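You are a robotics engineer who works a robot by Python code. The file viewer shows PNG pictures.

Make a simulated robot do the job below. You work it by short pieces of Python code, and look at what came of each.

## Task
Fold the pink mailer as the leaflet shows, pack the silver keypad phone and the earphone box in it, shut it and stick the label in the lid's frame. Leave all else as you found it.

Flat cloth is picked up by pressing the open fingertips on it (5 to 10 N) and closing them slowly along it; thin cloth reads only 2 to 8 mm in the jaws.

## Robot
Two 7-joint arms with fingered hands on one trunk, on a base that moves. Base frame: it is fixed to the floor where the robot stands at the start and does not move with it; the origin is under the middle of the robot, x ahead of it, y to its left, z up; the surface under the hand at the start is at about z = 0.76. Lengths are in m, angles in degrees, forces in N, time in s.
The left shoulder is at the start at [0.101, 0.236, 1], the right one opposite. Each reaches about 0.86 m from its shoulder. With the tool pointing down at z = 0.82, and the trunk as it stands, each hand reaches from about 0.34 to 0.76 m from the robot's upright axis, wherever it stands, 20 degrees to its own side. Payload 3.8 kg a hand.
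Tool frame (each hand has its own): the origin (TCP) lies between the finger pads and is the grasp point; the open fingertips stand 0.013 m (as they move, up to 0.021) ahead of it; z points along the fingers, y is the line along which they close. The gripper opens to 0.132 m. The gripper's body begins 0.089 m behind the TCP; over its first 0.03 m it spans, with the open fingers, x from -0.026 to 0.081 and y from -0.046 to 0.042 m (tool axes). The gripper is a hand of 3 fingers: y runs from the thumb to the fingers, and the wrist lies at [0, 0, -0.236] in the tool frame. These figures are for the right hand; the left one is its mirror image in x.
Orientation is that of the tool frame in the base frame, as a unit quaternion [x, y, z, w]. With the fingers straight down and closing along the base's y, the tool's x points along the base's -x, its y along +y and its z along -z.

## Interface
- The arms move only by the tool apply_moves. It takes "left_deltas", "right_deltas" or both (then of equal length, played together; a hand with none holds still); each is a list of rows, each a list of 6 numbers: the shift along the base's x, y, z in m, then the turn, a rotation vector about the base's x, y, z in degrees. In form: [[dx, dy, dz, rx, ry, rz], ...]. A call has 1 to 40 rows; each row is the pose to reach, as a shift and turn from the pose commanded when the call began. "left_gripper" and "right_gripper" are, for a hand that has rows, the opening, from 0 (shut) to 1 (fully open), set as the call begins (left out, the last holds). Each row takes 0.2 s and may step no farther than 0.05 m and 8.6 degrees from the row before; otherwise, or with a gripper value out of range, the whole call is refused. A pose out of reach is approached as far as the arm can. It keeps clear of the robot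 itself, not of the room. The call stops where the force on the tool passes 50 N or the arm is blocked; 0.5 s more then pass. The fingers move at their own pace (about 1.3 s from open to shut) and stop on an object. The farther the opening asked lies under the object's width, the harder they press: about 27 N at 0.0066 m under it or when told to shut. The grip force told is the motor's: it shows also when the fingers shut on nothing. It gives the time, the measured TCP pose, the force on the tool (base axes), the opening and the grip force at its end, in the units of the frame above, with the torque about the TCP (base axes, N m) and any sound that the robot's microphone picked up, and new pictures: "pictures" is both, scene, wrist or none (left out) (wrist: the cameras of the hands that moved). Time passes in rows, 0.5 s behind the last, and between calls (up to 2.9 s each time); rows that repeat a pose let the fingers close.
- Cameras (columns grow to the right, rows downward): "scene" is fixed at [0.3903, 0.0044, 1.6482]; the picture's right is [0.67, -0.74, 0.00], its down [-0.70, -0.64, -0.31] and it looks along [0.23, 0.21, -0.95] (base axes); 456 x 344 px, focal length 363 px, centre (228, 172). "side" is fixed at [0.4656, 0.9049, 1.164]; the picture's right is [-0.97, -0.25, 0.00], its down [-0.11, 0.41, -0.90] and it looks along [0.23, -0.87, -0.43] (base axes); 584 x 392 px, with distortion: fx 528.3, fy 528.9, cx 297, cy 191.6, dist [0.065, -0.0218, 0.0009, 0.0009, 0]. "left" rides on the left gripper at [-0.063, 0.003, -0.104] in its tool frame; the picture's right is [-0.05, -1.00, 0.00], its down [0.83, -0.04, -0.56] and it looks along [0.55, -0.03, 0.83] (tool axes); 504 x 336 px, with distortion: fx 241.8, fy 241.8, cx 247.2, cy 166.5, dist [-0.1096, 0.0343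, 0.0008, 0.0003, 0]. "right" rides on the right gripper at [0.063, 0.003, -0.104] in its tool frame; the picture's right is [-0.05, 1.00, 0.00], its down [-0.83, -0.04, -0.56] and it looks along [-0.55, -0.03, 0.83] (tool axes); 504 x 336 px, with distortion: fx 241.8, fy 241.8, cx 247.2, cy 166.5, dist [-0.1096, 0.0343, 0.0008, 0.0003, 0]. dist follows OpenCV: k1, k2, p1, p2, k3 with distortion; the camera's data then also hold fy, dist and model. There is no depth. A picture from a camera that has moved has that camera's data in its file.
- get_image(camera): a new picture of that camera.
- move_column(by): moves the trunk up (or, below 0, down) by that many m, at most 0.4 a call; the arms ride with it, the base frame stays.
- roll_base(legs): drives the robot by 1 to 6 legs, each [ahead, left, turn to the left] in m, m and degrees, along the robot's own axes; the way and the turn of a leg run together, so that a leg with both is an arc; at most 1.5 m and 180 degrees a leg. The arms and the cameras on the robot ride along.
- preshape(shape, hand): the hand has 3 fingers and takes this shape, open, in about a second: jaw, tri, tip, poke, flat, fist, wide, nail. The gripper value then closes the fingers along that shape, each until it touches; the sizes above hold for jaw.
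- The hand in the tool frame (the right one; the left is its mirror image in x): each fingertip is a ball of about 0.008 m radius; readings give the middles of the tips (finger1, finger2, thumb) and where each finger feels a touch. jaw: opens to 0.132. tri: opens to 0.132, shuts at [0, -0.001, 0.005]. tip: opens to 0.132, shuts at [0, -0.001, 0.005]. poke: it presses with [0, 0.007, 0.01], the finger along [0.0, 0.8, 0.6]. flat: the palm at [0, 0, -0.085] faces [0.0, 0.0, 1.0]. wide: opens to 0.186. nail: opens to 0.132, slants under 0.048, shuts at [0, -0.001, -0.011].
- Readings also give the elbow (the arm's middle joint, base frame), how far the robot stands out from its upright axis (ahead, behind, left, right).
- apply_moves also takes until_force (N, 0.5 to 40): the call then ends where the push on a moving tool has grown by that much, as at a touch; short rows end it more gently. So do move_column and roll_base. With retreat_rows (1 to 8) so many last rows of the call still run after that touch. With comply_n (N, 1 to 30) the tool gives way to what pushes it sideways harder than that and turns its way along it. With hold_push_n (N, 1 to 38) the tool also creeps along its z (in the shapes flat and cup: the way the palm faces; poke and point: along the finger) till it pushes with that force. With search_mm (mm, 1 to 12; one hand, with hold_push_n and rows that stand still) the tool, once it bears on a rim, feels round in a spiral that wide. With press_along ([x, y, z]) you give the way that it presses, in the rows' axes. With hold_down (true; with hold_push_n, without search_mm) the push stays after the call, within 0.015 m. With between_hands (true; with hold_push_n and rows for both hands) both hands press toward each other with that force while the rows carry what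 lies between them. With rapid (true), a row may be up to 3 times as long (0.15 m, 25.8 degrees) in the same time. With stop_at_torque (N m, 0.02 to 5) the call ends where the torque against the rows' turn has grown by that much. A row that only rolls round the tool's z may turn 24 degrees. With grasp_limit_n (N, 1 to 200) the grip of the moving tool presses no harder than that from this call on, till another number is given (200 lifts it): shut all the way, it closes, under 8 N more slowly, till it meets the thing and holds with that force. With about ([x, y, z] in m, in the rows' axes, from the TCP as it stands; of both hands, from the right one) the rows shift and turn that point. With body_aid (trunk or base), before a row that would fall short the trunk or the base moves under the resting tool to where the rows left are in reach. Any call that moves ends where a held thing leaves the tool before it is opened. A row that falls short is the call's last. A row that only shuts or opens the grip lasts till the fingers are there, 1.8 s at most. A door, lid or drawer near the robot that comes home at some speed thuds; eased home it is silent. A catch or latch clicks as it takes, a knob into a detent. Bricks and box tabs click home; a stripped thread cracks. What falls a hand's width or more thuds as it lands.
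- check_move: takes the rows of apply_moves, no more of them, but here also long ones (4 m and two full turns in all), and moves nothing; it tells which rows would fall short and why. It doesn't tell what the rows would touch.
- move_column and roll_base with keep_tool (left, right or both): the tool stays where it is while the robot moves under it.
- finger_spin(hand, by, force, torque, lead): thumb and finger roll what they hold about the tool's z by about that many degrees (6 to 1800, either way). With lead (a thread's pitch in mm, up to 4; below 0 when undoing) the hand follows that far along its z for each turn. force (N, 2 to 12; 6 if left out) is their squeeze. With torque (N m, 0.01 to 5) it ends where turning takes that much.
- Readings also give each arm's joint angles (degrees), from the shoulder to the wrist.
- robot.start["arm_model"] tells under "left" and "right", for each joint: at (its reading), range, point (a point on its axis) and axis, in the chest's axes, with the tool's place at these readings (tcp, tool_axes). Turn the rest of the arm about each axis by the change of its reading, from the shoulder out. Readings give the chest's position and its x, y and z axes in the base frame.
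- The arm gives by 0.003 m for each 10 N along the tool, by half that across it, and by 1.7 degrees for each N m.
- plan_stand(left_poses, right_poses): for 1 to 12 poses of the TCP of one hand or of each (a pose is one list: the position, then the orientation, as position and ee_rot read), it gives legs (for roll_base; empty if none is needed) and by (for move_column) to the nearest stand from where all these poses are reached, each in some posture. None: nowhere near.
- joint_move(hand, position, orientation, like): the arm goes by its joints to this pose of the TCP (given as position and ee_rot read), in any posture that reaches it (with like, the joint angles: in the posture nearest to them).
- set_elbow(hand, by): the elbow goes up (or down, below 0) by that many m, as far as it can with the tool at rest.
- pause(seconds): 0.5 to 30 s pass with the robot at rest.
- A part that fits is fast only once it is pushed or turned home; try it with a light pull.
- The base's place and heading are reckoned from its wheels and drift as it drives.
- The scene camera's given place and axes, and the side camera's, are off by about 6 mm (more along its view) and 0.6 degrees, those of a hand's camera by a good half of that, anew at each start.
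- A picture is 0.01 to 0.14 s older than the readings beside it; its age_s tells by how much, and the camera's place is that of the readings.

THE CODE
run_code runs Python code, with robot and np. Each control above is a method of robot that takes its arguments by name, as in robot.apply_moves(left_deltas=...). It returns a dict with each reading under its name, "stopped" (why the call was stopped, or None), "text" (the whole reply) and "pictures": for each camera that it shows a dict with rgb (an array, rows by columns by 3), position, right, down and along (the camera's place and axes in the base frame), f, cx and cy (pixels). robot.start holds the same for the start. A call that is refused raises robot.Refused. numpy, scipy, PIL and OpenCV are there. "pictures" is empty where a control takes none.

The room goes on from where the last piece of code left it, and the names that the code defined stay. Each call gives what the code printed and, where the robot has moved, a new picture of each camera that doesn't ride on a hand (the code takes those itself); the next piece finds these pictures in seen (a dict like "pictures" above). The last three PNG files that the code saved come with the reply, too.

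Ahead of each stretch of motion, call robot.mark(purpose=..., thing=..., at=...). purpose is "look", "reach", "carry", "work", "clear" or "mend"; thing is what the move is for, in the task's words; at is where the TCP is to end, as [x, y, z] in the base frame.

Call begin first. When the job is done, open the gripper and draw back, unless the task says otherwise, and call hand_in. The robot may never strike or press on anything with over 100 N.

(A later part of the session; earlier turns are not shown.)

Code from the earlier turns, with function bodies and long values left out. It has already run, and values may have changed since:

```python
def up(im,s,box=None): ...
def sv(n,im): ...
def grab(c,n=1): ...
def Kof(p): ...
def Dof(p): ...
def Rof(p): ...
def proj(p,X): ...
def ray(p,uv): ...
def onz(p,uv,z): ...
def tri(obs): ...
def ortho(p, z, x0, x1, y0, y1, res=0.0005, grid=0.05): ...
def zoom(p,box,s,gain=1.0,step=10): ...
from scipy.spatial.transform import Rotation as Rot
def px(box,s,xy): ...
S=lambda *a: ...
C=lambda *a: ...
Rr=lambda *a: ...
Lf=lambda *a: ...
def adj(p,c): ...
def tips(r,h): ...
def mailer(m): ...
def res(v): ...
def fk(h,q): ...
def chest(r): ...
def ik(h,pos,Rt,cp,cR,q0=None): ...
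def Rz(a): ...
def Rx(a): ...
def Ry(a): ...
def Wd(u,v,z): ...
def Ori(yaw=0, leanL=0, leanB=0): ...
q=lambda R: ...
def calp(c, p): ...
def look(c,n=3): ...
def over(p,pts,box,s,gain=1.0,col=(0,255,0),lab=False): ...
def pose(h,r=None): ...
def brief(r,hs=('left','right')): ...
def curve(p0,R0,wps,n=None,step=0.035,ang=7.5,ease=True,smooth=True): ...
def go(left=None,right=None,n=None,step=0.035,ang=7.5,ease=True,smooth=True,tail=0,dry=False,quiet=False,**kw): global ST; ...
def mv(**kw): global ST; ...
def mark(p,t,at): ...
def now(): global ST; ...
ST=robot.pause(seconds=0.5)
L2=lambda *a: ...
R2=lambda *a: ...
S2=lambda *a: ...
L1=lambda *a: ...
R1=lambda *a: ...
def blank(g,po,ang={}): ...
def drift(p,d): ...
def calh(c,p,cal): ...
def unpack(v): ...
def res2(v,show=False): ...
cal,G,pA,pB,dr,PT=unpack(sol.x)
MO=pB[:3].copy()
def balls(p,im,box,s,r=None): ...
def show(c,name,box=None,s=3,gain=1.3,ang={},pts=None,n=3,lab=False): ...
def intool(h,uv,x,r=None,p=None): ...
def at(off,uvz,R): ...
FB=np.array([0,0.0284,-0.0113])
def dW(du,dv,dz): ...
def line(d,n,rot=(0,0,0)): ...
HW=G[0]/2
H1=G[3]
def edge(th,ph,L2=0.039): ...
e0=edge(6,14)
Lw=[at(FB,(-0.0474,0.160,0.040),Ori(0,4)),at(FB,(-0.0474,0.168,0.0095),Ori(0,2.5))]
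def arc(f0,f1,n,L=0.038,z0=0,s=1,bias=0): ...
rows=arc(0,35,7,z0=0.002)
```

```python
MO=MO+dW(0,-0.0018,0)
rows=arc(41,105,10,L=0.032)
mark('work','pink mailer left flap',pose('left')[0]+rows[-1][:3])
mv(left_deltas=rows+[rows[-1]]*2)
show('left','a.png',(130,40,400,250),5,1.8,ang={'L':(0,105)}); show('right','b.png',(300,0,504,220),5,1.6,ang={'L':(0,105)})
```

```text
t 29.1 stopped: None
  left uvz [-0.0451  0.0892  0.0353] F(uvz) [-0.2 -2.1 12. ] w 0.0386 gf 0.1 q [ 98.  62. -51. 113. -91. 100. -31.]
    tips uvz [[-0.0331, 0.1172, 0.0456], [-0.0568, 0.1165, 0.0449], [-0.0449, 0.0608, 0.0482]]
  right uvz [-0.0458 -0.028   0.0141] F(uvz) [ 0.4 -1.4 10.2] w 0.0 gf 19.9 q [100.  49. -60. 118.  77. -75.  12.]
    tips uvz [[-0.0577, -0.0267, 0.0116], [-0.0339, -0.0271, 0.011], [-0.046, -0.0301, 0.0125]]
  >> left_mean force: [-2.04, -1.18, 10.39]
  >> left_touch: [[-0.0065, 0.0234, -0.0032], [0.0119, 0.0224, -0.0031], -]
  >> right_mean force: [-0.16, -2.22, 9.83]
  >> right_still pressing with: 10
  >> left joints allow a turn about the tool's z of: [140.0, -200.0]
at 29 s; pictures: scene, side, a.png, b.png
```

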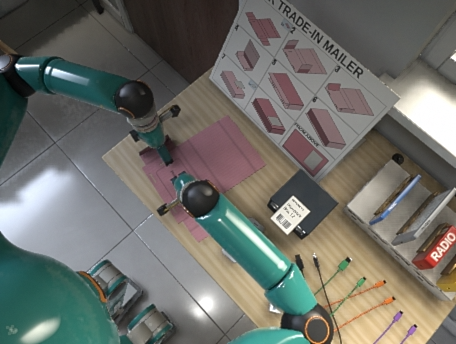

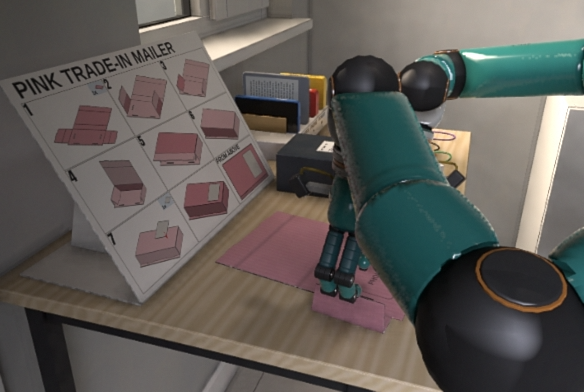

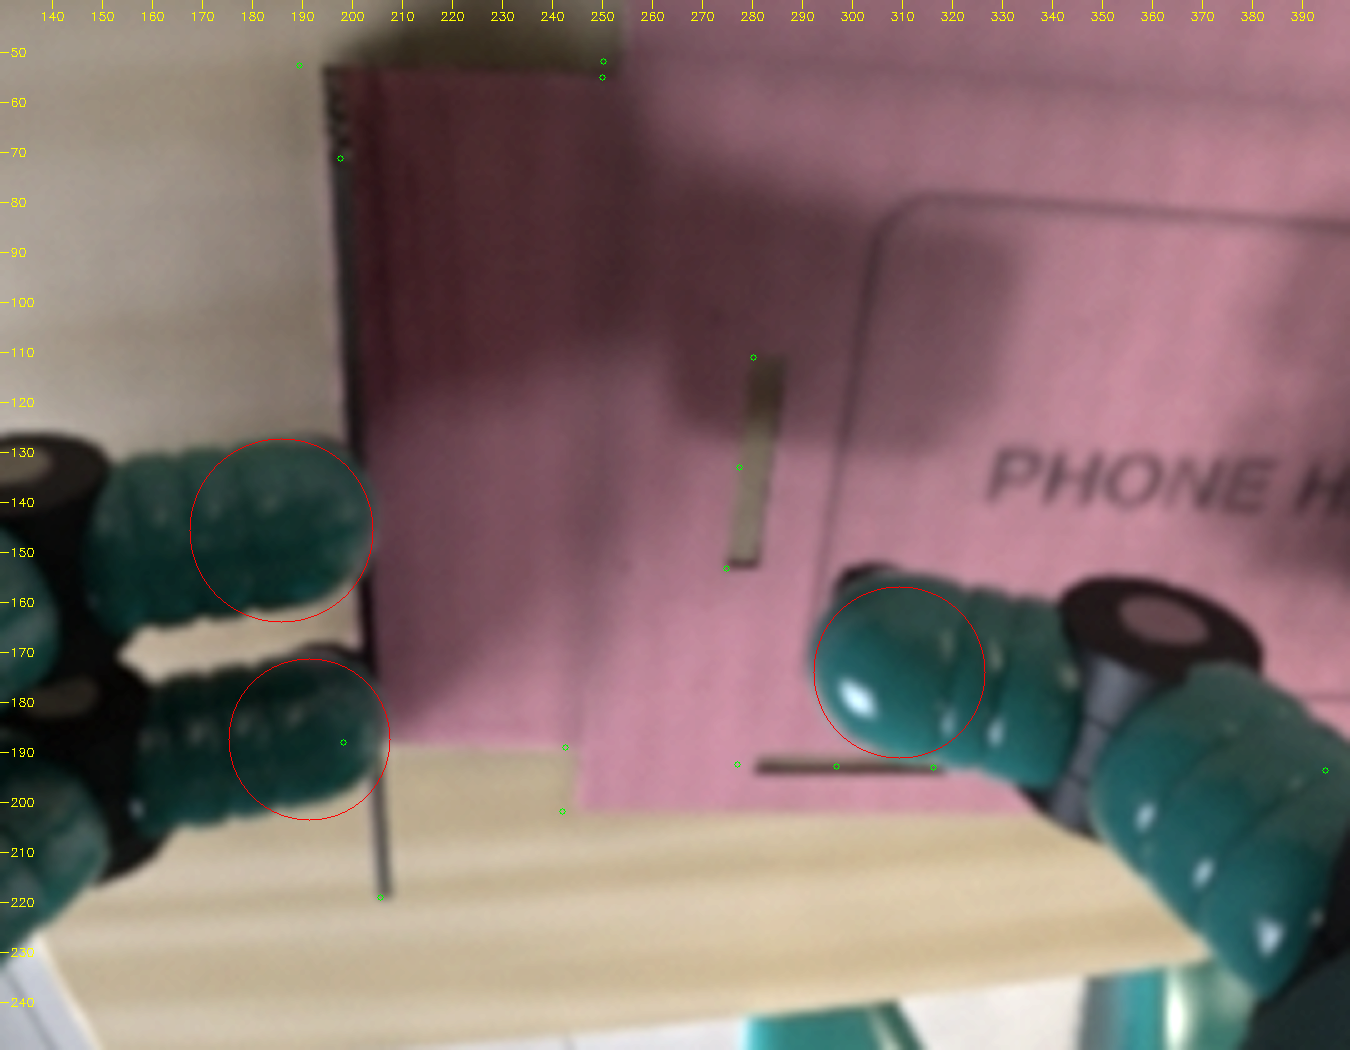

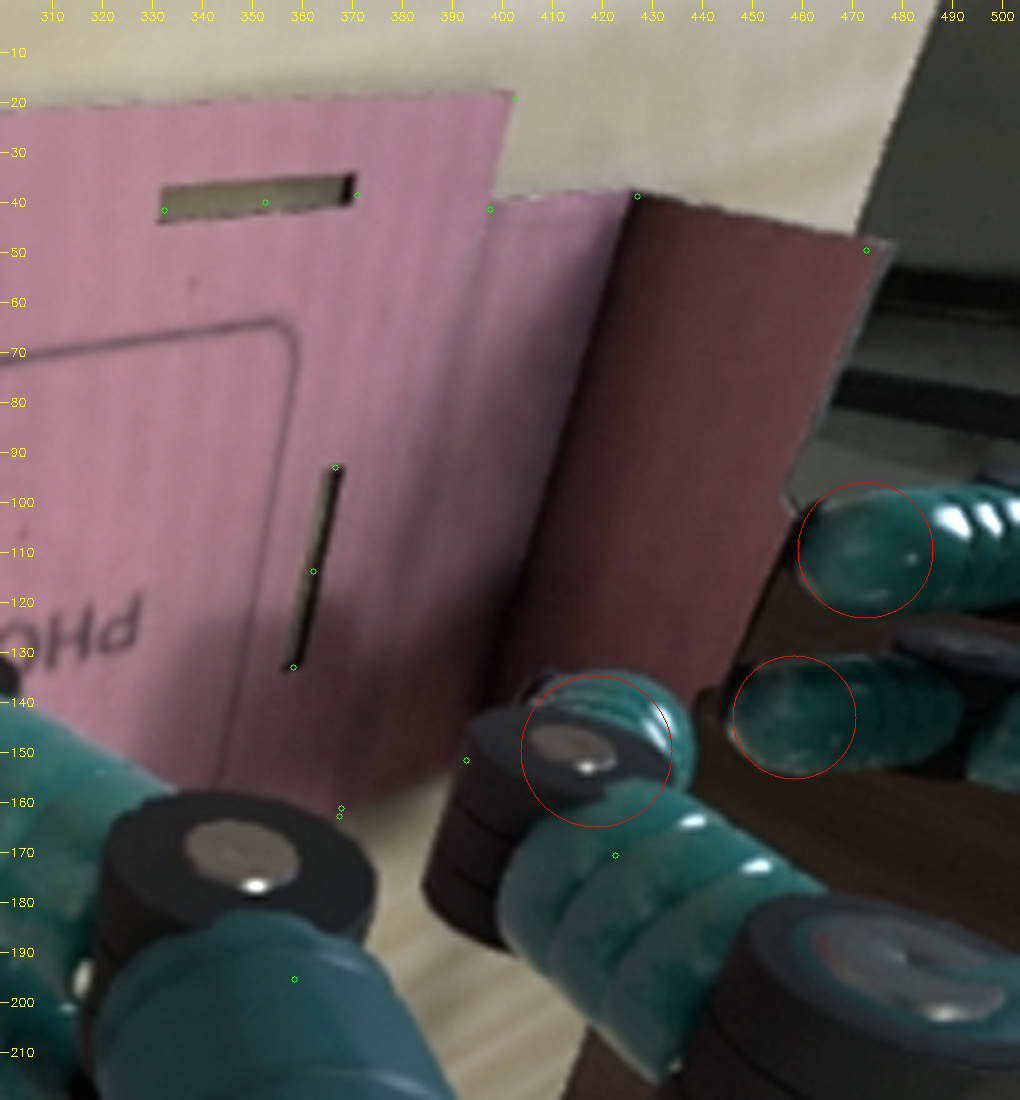

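```python
MO=MO+dW(0,-0.001,0)
Lw=[at(FB,(-0.046,0.119,0.051),Ori(0,3)),at(FB,(-0.0474,0.140,0.051),Ori(0,6)),at(FB,(-0.0474,0.153,0.040),Ori(0,8))]
mark('reach','pink mailer left wall',Lw[-1][0])
go(left=Lw,step=0.012)
show('left','a.png',(130,40,400,250),5,1.8,ang={'L':(0,80)}); show('right','b.png',(300,0,504,220),5,1.6,ang={'L':(0,80)})
```

```text
t 30.9 stopped: None
  left uvz [-0.047   0.1245  0.0268] F(uvz) [ 0.2 -0.4  0.4] w 0.0403 gf 0.1 q [ 92.  69. -47. 112. -87.  95. -40.]
    tips uvz [[-0.035, 0.1535, 0.0338], [-0.0596, 0.1543, 0.0338], [-0.0464, 0.0977, 0.0427]]
  right uvz [-0.0458 -0.0269  0.0141] F(uvz) [-0.7 -2.9  9.6] w 0.0 gf 20.0 q [100.  49. -60. 118.  77. -75.  12.]
    tips uvz [[-0.0577, -0.0256, 0.0116], [-0.0339, -0.026, 0.011], [-0.046, -0.029, 0.0125]]
  >> right_still pressing with: 10
  >> left joints allow a turn about the tool's z of: [130.0, -210.0]
at 31 s; pictures: scene, side, a.png, b.png
```

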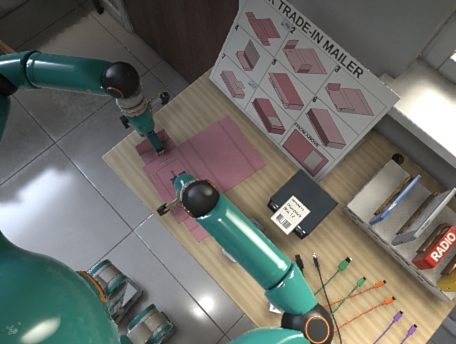

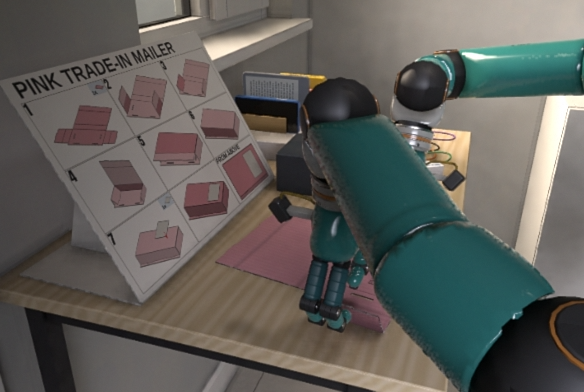

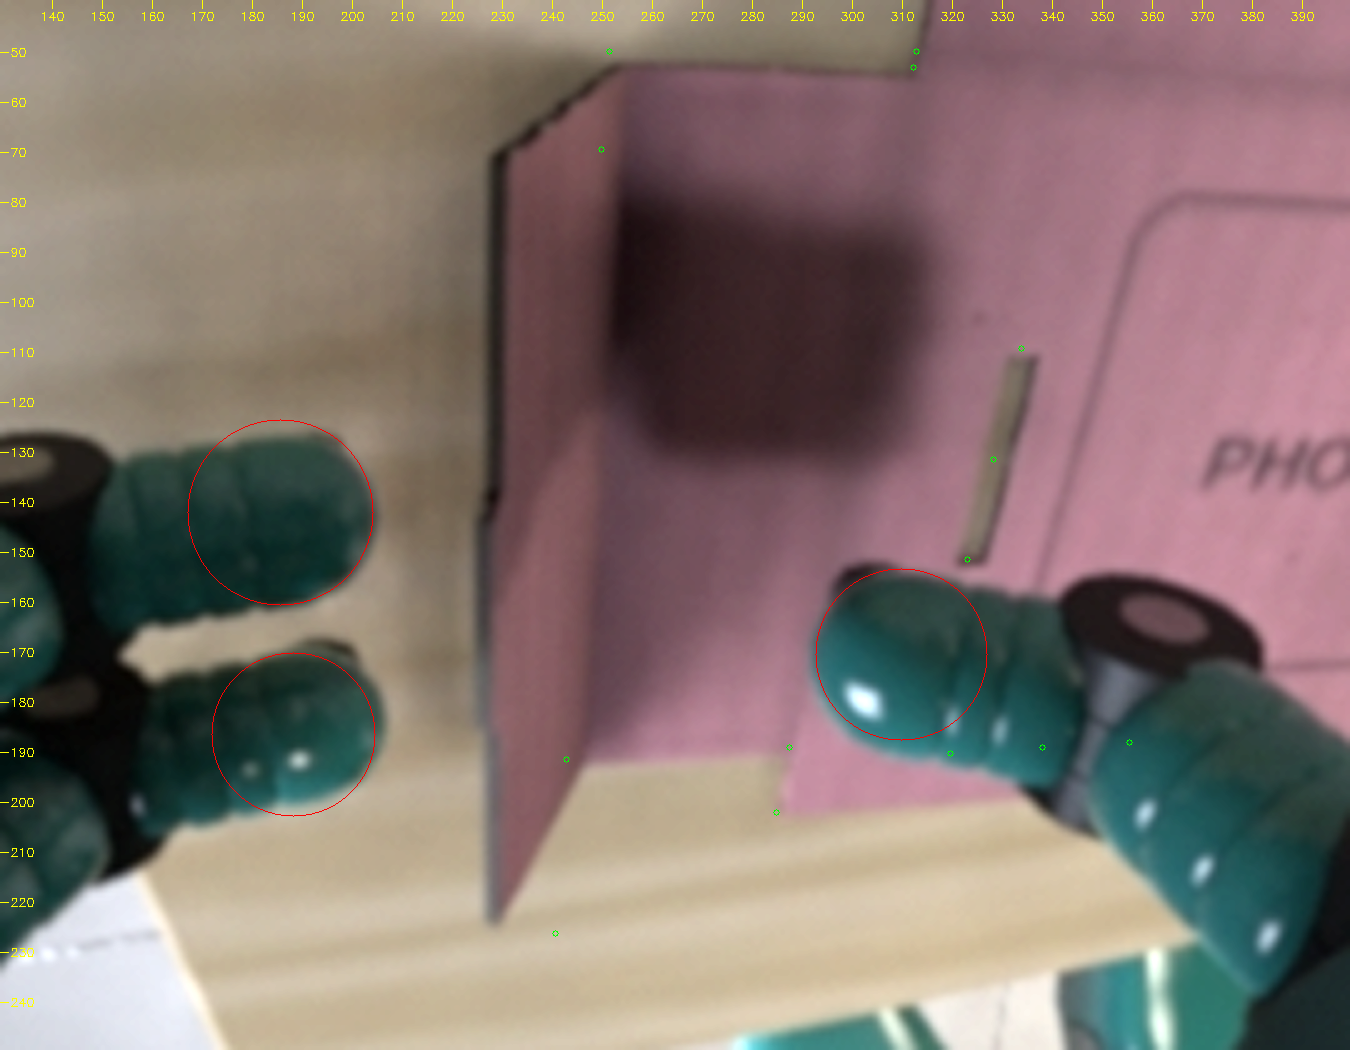

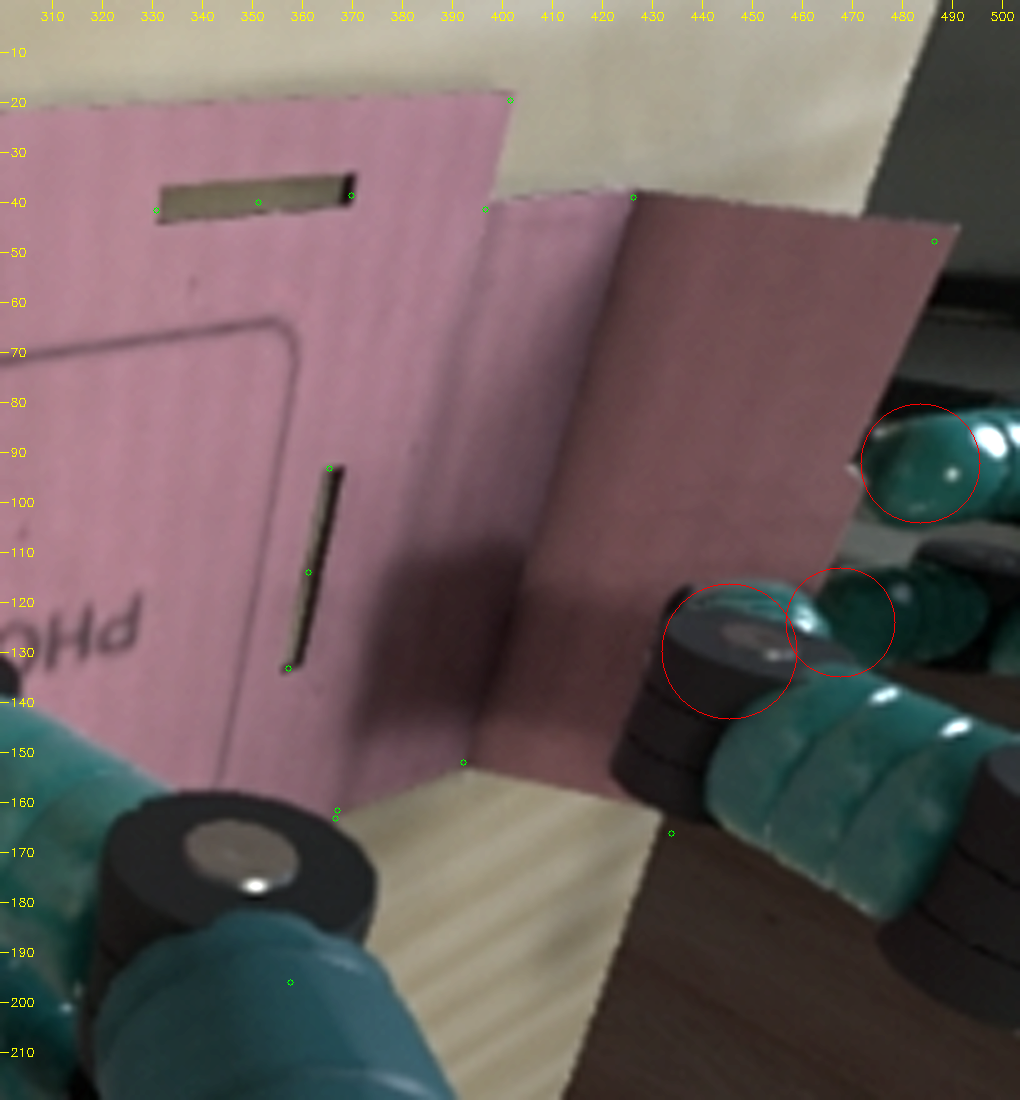

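```python
def dv(a): return np.array([np.cos(np.radians(a)),np.sin(np.radians(a))])
def steer(keys,s0,nail=(0.0098,64),n=40):
    # keys: (theta,beta,lean); returns ball centres (outward coordinate, z) and leans, rolling without slip
    keys=np.array(keys,float); from scipy.interpolate import PchipInterpolator as PI
    K=PI(np.arange(len(keys)),keys)(np.linspace(0,len(keys)-1,n)); s=s0; out=[]; mode='ball'; prev=None
    for th,be,ln in K:
        ph=th+be; knee=np.array([HW,0])+H1*dv(th); nn=dv(ph-90); d=dv(ph)
        nt=-nail[0]*dv(nail[1]-ln)      # nail tip from the ball centre
        if mode=='ball' and prev is not None: s-=0.008*np.radians(ph+ln-prev)
        prev=ph+ln
        if mode=='ball' and -nt@nn>0.008: mode='nail'; s+=nt@d
        c=knee+s*d+0.0015*nn+(0.008*nn if mode=='ball' else -nt)
        out.append((c[0],c[1],ln,th,be,s))
    return np.array(out)
T=steer([(0,65,6),(30,97,7),(64,100,15),(58,125,16),(47,146,16)],0.026,n=17); print(T)
Lw=[at(FB,(-0.0474,0.146,0.021),Ori(0,6))]+[at(FB,(-0.0474,c[0],c[1]),Ori(0,c[2])) for c in T]
go(left=Lw,step=0.008,dry=True)
mark('work','pink mailer left wall',Lw[-1][0])
go(left=Lw,step=0.008,tail=2)
show('left','a.png',(130,20,400,250),5,1.8,ang={'L':(47,146)}); show('right','b.png',(300,0,504,220),5,1.6,ang={'L':(47,146)})
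```

```text
[[  0.1408   0.0195   6.       0.      65.       0.026 ]
 [  0.1331   0.0262   6.0729   7.1309  76.2819   0.0234]
 [  0.1257   0.0305   6.2778  14.5156  86.1268   0.021 ]
 [  0.1196   0.0334   6.5938  22.1426  93.4083   0.0137]
 [  0.1152   0.0362   7.      30.      97.       0.0137]
 [  0.1101   0.0391   8.4167  39.7949  97.9891   0.0137]
 [  0.1041   0.0412  11.      50.9844  98.5161   0.0137]
 [  0.0989   0.0419  13.5833  60.1816  99.035    0.0137]
 [  0.0967   0.0417  15.      64.     100.       0.0137]
 [  0.0968   0.0408  15.4063  63.4265 103.5896   0.0137]
 [  0.0972   0.0392  15.7222  61.9706 110.3164   0.0137]
 [  0.098    0.0373  15.9271  60.0294 118.1349   0.0137]
 [  0.0988   0.0355  16.      58.     125.       0.0137]
 [  0.0998   0.034   16.      55.8222 130.6005   0.0137]
 [  0.1011   0.0325  16.      53.2169 135.9783   0.0137]
 [  0.1024   0.0309  16.      50.2532 141.1168   0.0137]
 [  0.1038   0.0293  16.      47.     146.       0.0137]]
14 every row is in reach
left fingertips at the last pose, as now bent (base frame): [[0.553, 0.378, 0.791], [0.529, 0.384, 0.791], [0.529, 0.328, 0.807]]
t 34.4 stopped: None
  left uvz [-0.0478  0.0735  0.027 ] F(uvz) [-0.9  0.7  1.2] w 0.0393 gf 0.2 q [ 90.  65. -45. 113. -86.  91. -36.]
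    tips uvz [[-0.036, 0.1034, 0.0305], [-0.0604, 0.1039, 0.0302], [-0.0473, 0.0488, 0.0461]]
  right uvz [-0.0458 -0.0268  0.0141] F(uvz) [ 0.1 -2.5  9.9] w 0.0 gf 20.0 q [100.  49. -60. 118.  77. -75.  12.]
    tips uvz [[-0.0577, -0.0255, 0.0117], [-0.0339, -0.0259, 0.0109], [-0.046, -0.0289, 0.0125]]
  >> left_mean force: [-0.13, 0.0, 0.79]
  >> left_touch: [[-0.0131, 0.0228, -0.003], -, -]
  >> right_mean force: [-0.86, -2.75, 10.18]
  >> right_still pressing with: 10
  >> left joints allow a turn about the tool's z of: [130.0, -210.0]
at 34 s; pictures: scene, side, a.png, b.png
```

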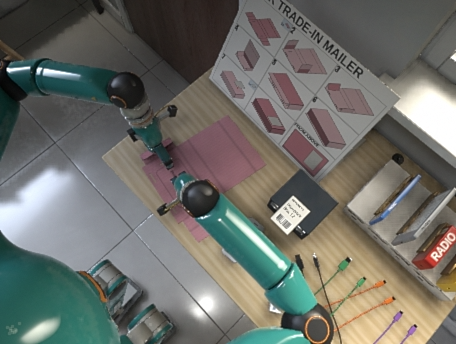

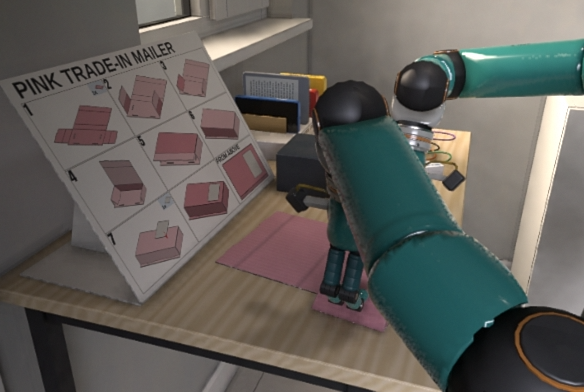

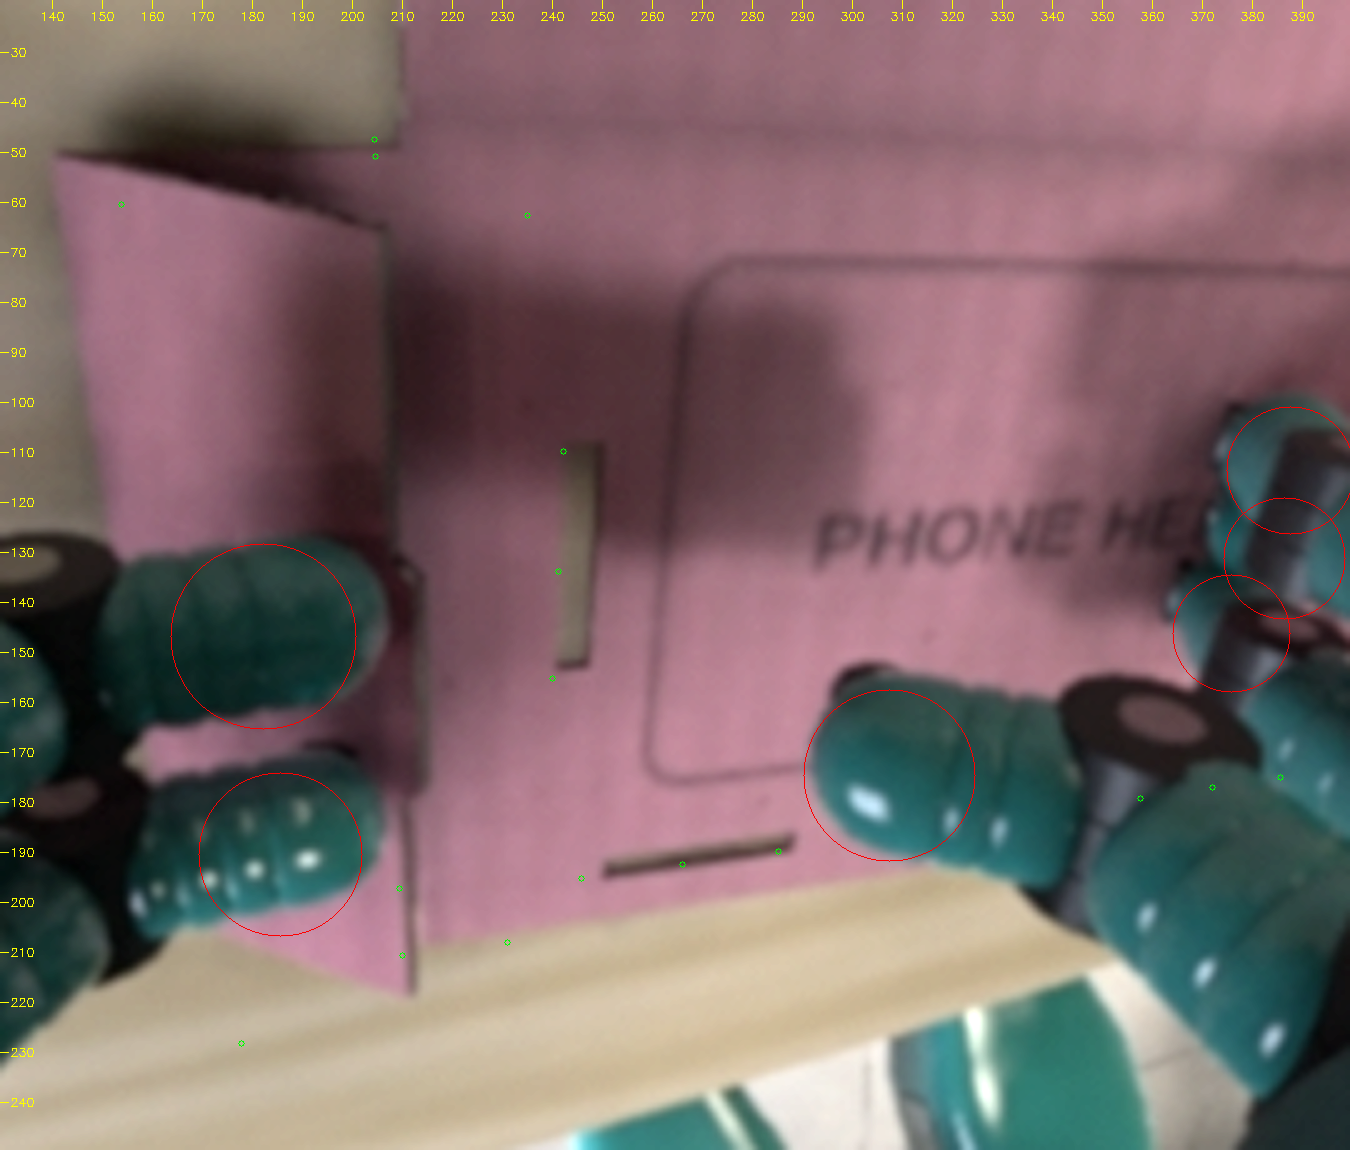

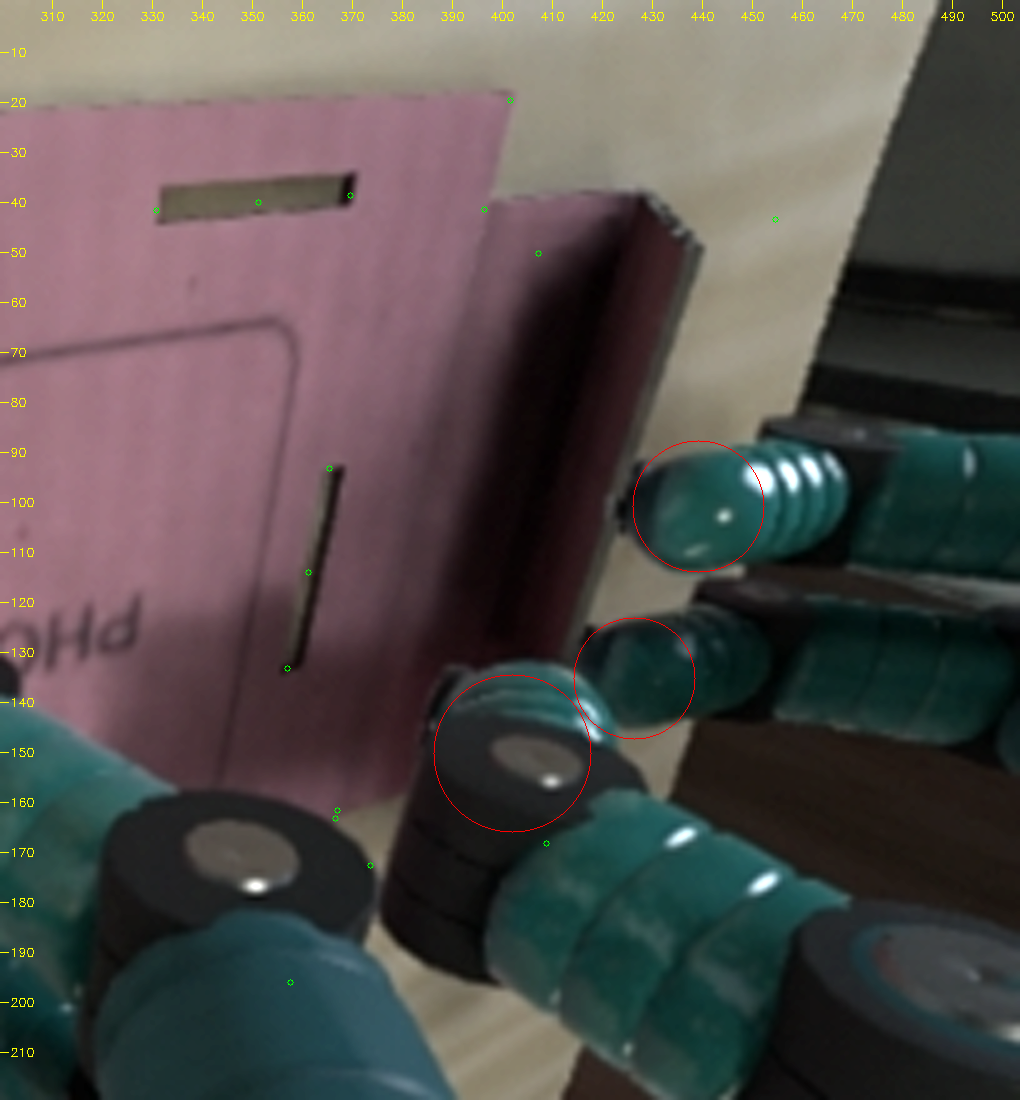

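```python
Lw=[at(FB,(-0.0474,0.108,0.0255),Ori(0,14)),at(FB,(-0.0474,0.126,0.026),Ori(0,10)),at(FB,(-0.0474,0.134,0.017),Ori(0,6)),at(FB,(-0.0474,0.131,0.009),Ori(0,4))]
mark('reach','pink mailer left wall',Lw[-1][0])
go(left=Lw,step=0.010,quiet=True)
mark('work','pink mailer left wall',Lw[-1][0]+dW(0,-0.009,-0.002))
mv(left_deltas=[[0]*6]*2+line(dW(0,-0.0105,0),5),hold_push_n=3,press_along=[0,0,-1])
show('left','a.png',(130,20,400,250),5,1.8,ang={'L':(0,114)}); show('right','b.png',(300,0,504,220),5,1.6,ang={'L':(0,114)})
```

```text
t 38.1 stopped: None
  left uvz [-0.0482  0.0941 -0.0022] F(uvz) [-0.2  7.3  4. ] w 0.0407 gf 0.0 q [ 93.  63. -51. 114. -94.  97. -33.]
    tips uvz [[-0.036, 0.1238, 0.0059], [-0.0605, 0.1243, 0.006], [-0.0478, 0.066, 0.0114]]
  right uvz [-0.0458 -0.0268  0.0141] F(uvz) [ 0.4 -4.   9.9] w 0.0 gf 20.1 q [100.  49. -60. 118.  77. -75.  12.]
    tips uvz [[-0.0577, -0.0255, 0.0117], [-0.0339, -0.0259, 0.0109], [-0.046, -0.0289, 0.0125]]
  >> left_touch: [[-0.0128, 0.0243, -0.0031], [0.0119, 0.0255, -0.0036], -]
  >> right_still pressing with: 10
  >> left joints allow a turn about the tool's z of: [140.0, -200.0]
at 38 s; pictures: scene, side, a.png, b.png
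```

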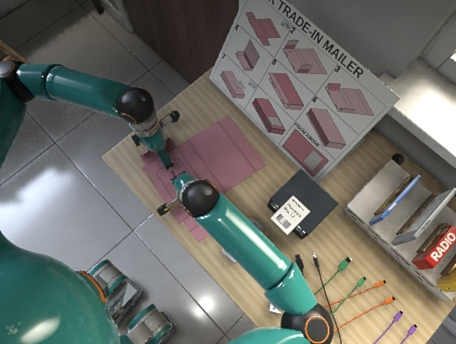

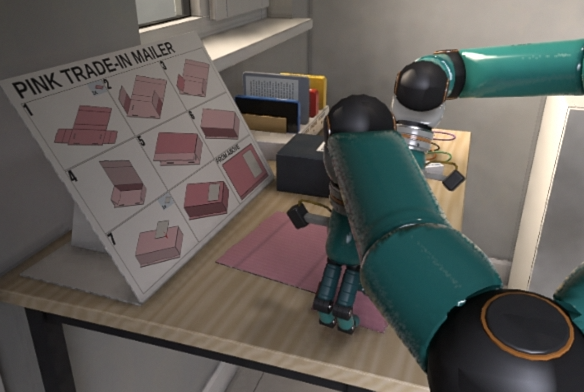

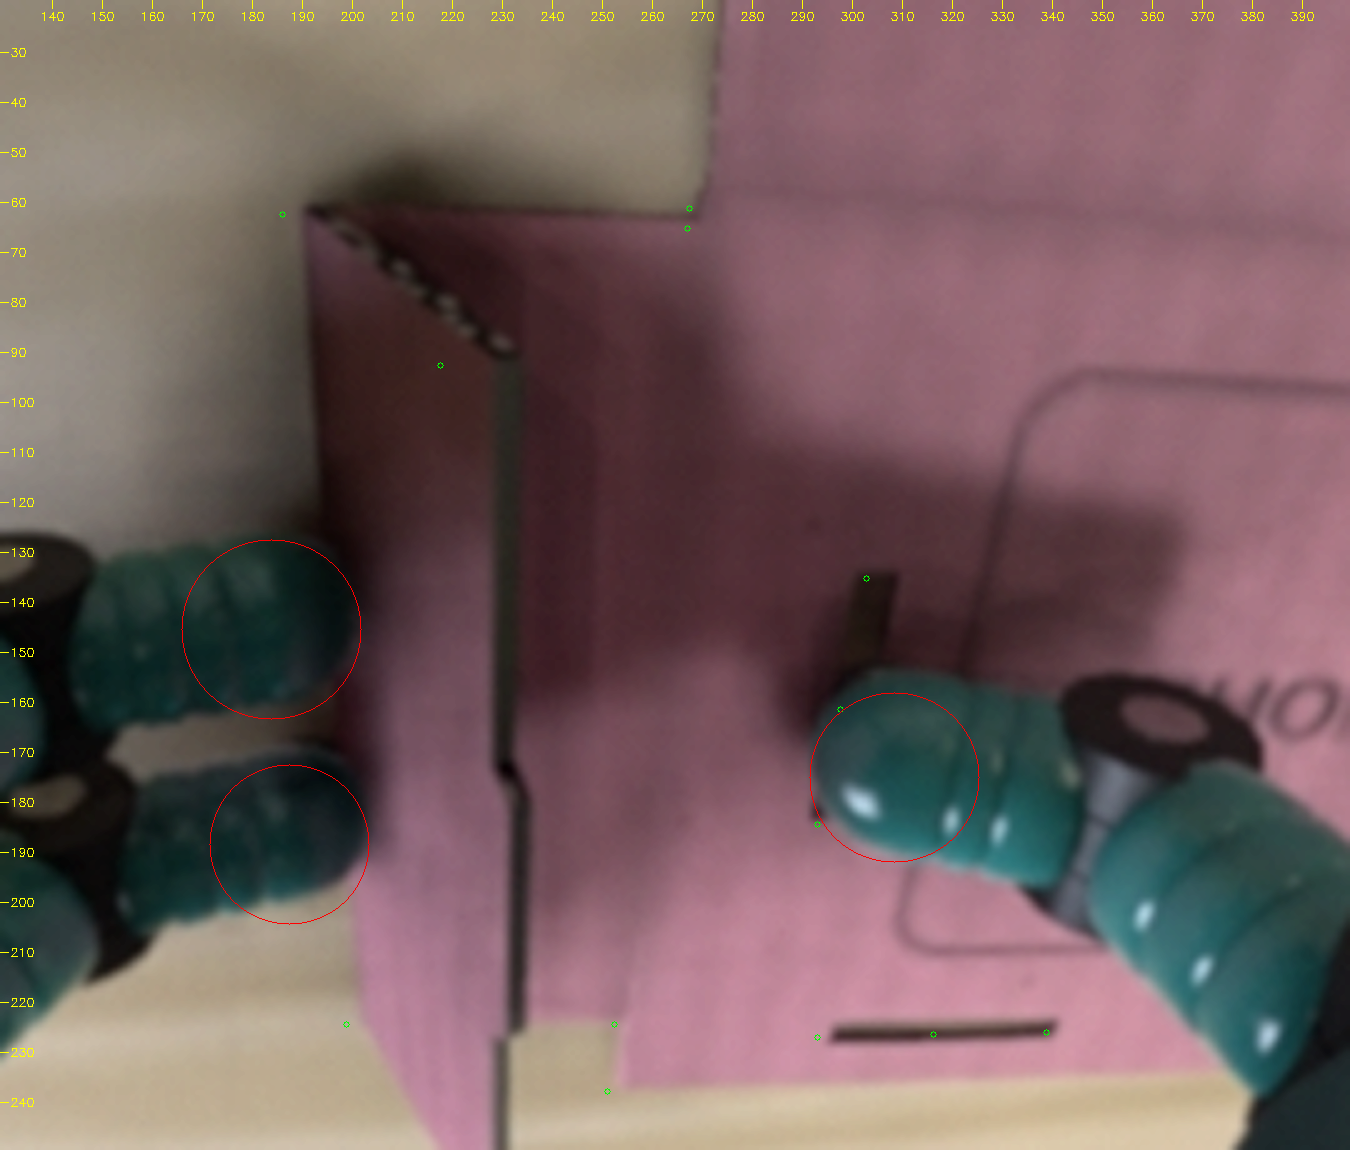

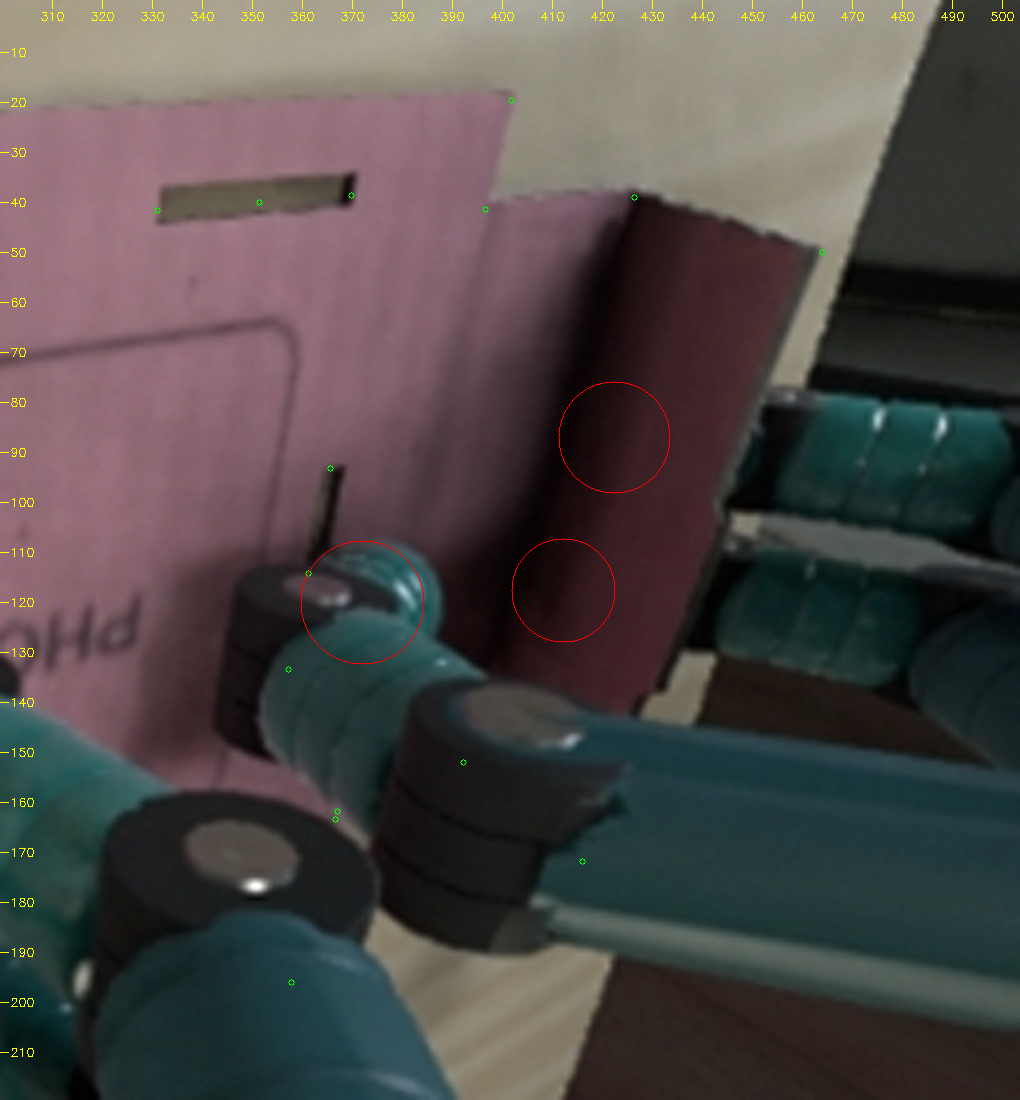

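```python
def withlean(rows,h,off,dlean):
    # add a lean (wrist to the left, degrees) about the tool point off, growing over the rows
    p,R=pose(h); o=R@np.array(off); ax=dW(1,0,0); out=[]
    for i,q in enumerate(rows):
        a=-dlean*(i+1)/len(rows); Rd=Rot.from_rotvec(ax*np.radians(a)).as_matrix()
        out.append([float(x) for x in np.r_[np.array(q[:3])+o-Rd@o,ax*a]])
    return out
rows=withlean(arc(0,78,11,L=0.0285,z0=0.0015),'left',[0,0.024,-0.003],6)
mark('work','pink mailer left wall',pose('left')[0]+rows[-1][:3])
mv(left_deltas=rows+[rows[-1]]*2)
show('left','a.png',(130,20,400,250),5,1.8,ang={'L':(78,114)}); show('right','b.png',(300,0,504,220),5,1.6,ang={'L':(78,114)})
```

```text
t 41.2 stopped: None
  left uvz [-0.0485  0.0682  0.0334] F(uvz) [0.7 2.5 8.5] w 0.0393 gf 0.1 q [ 94.  62. -47. 114. -89.  96. -32.]
    tips uvz [[-0.0367, 0.098, 0.0394], [-0.0606, 0.0969, 0.0396], [-0.0482, 0.0417, 0.05]]
  right uvz [-0.0458 -0.0268  0.0141] F(uvz) [ 0.2 -3.4 10. ] w 0.0 gf 19.9 q [100.  49. -60. 118.  77. -75.  12.]
    tips uvz [[-0.0577, -0.0255, 0.0117], [-0.0332, -0.026, 0.0112], [-0.046, -0.0289, 0.0125]]
  >> left_mean force: [0.3, 1.92, 7.97]
  >> left_touch: [[-0.0141, 0.0243, -0.0036], [0.0124, 0.0246, -0.0032], -]
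  >> right_mean force: [-0.57, -2.62, 9.99]
  >> right_still pressing with: 10
  >> left joints allow a turn about the tool's z of: [140.0, -200.0]
at 41 s; pictures: scene, side, a.png, b.png
```

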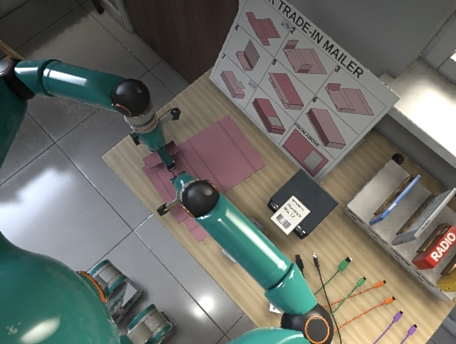

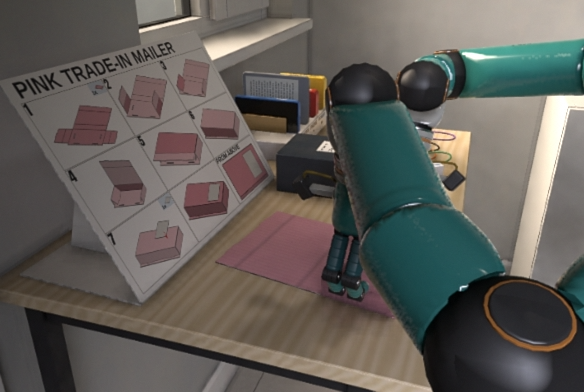

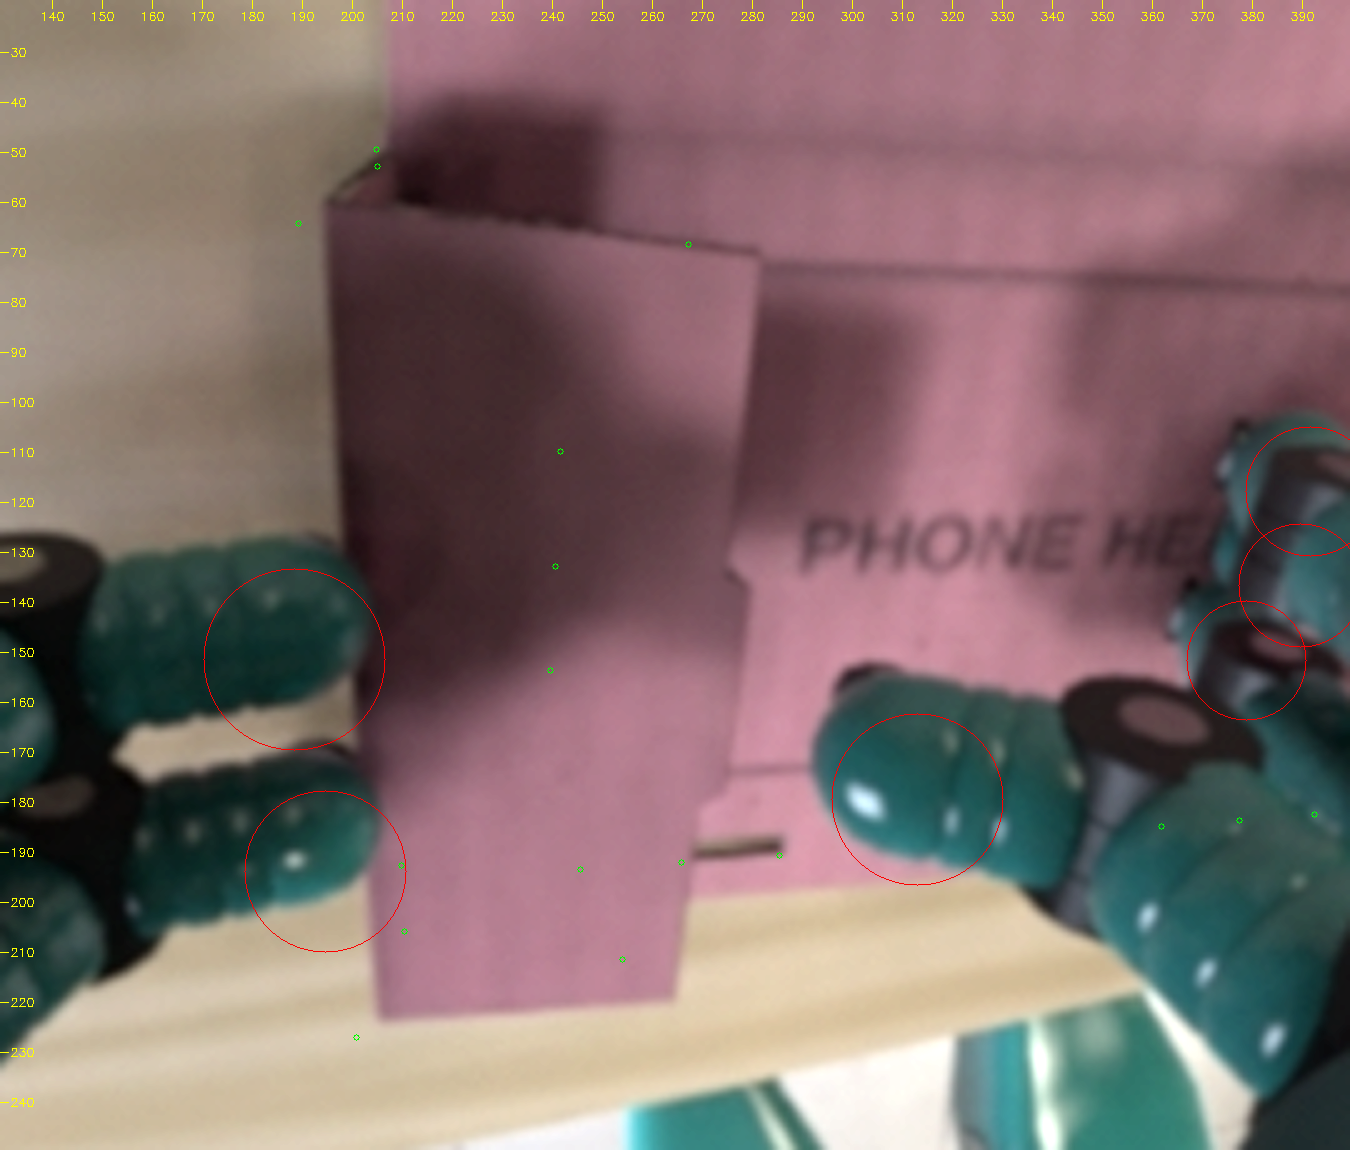

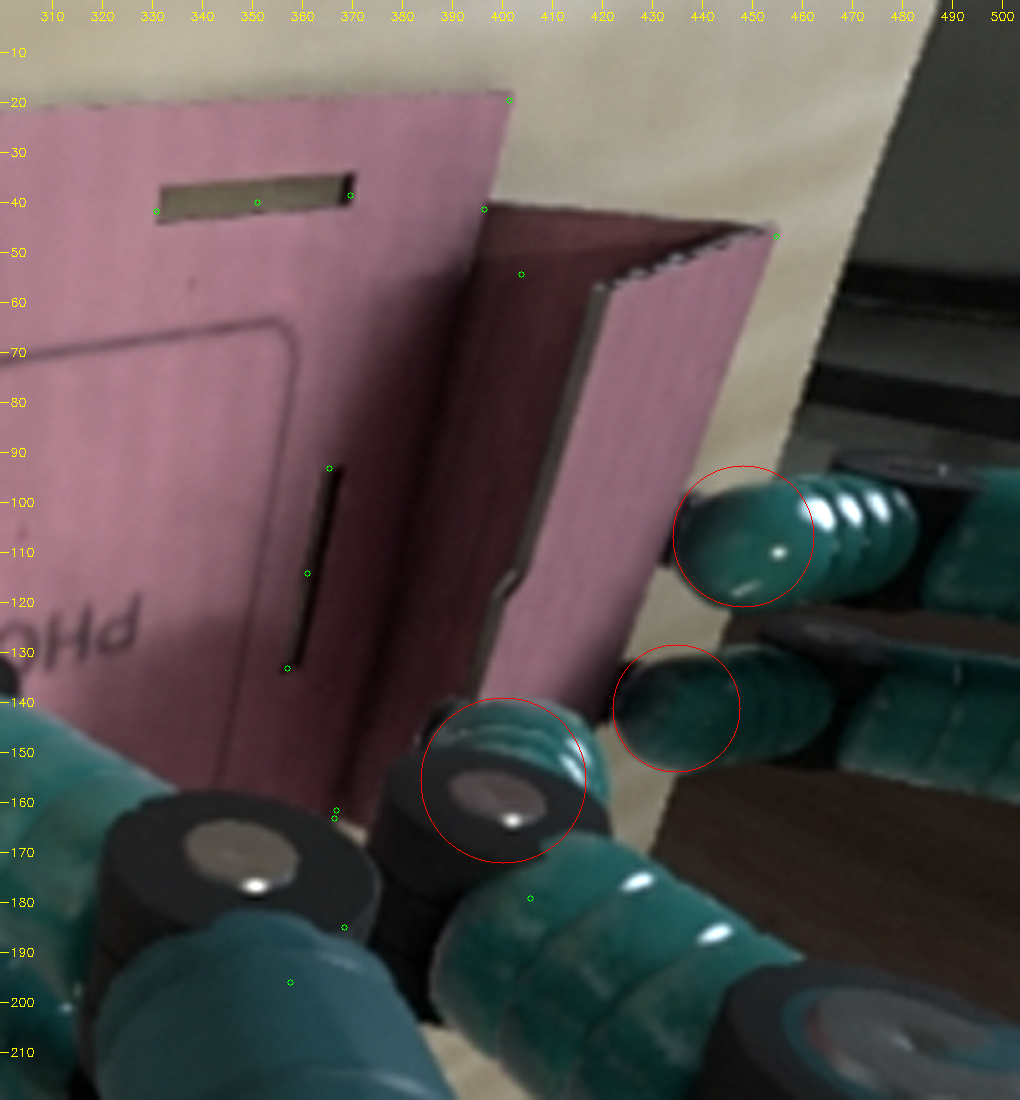

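```python
def unload(h,c=0.00045):
    # make the stored pose the commanded one, when the hand is deflected by a load
    global ST
    ST=dict(ST); F=np.array(ST.get(h+'_mean force',ST[h+'_wrist_force'])); ST[h+'_position']=list(np.array(ST[h+'_position'])-c*F)
unload('left')
U=-0.0474
Lw=[at(FB,(U,0.101,0.046),Ori(0,10)),at(FB,(U,0.120,0.042),Ori(0,12)),at(FB,(U,0.127,0.027),Ori(0,14)),at(FB,(U,0.120,0.016),Ori(0,15)),at(FB,(U,0.108,0.020),Ori(0,15)),at(FB,(U,0.099,0.027),Ori(0,16))]
mark('work','pink mailer left wall',Lw[-1][0])
go(left=Lw,step=0.010,tail=1)
show('left','a.png',(130,20,400,250),5,1.8,ang={'L':(88,99)}); show('right','b.png',(300,0,504,220),5,1.6,ang={'L':(88,99)})
```

```text
t 43.9 stopped: None
  left uvz [-0.0467  0.0704  0.0218] F(uvz) [ 0.1  0.8 -0.6] w 0.0406 gf 0.1 q [ 90.  64. -44. 113. -86.  91. -36.]
    tips uvz [[-0.0351, 0.1016, 0.0232], [-0.0587, 0.0997, 0.0251], [-0.0463, 0.0458, 0.041]]
  right uvz [-0.0457 -0.0267  0.0141] F(uvz) [ 0.  -3.2 10. ] w 0.0 gf 20.6 q [100.  49. -60. 118.  77. -75.  12.]
    tips uvz [[-0.0576, -0.0254, 0.0117], [-0.0331, -0.0259, 0.0112], [-0.0459, -0.0288, 0.0125]]
  >> left_touch: [[-0.0118, 0.0213, -0.0103], [0.0115, 0.0212, -0.0097], -]
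  >> right_still pressing with: 10
  >> left joints allow a turn about the tool's z of: [130.0, -210.0]
at 44 s; pictures: scene, side, a.png, b.png
```

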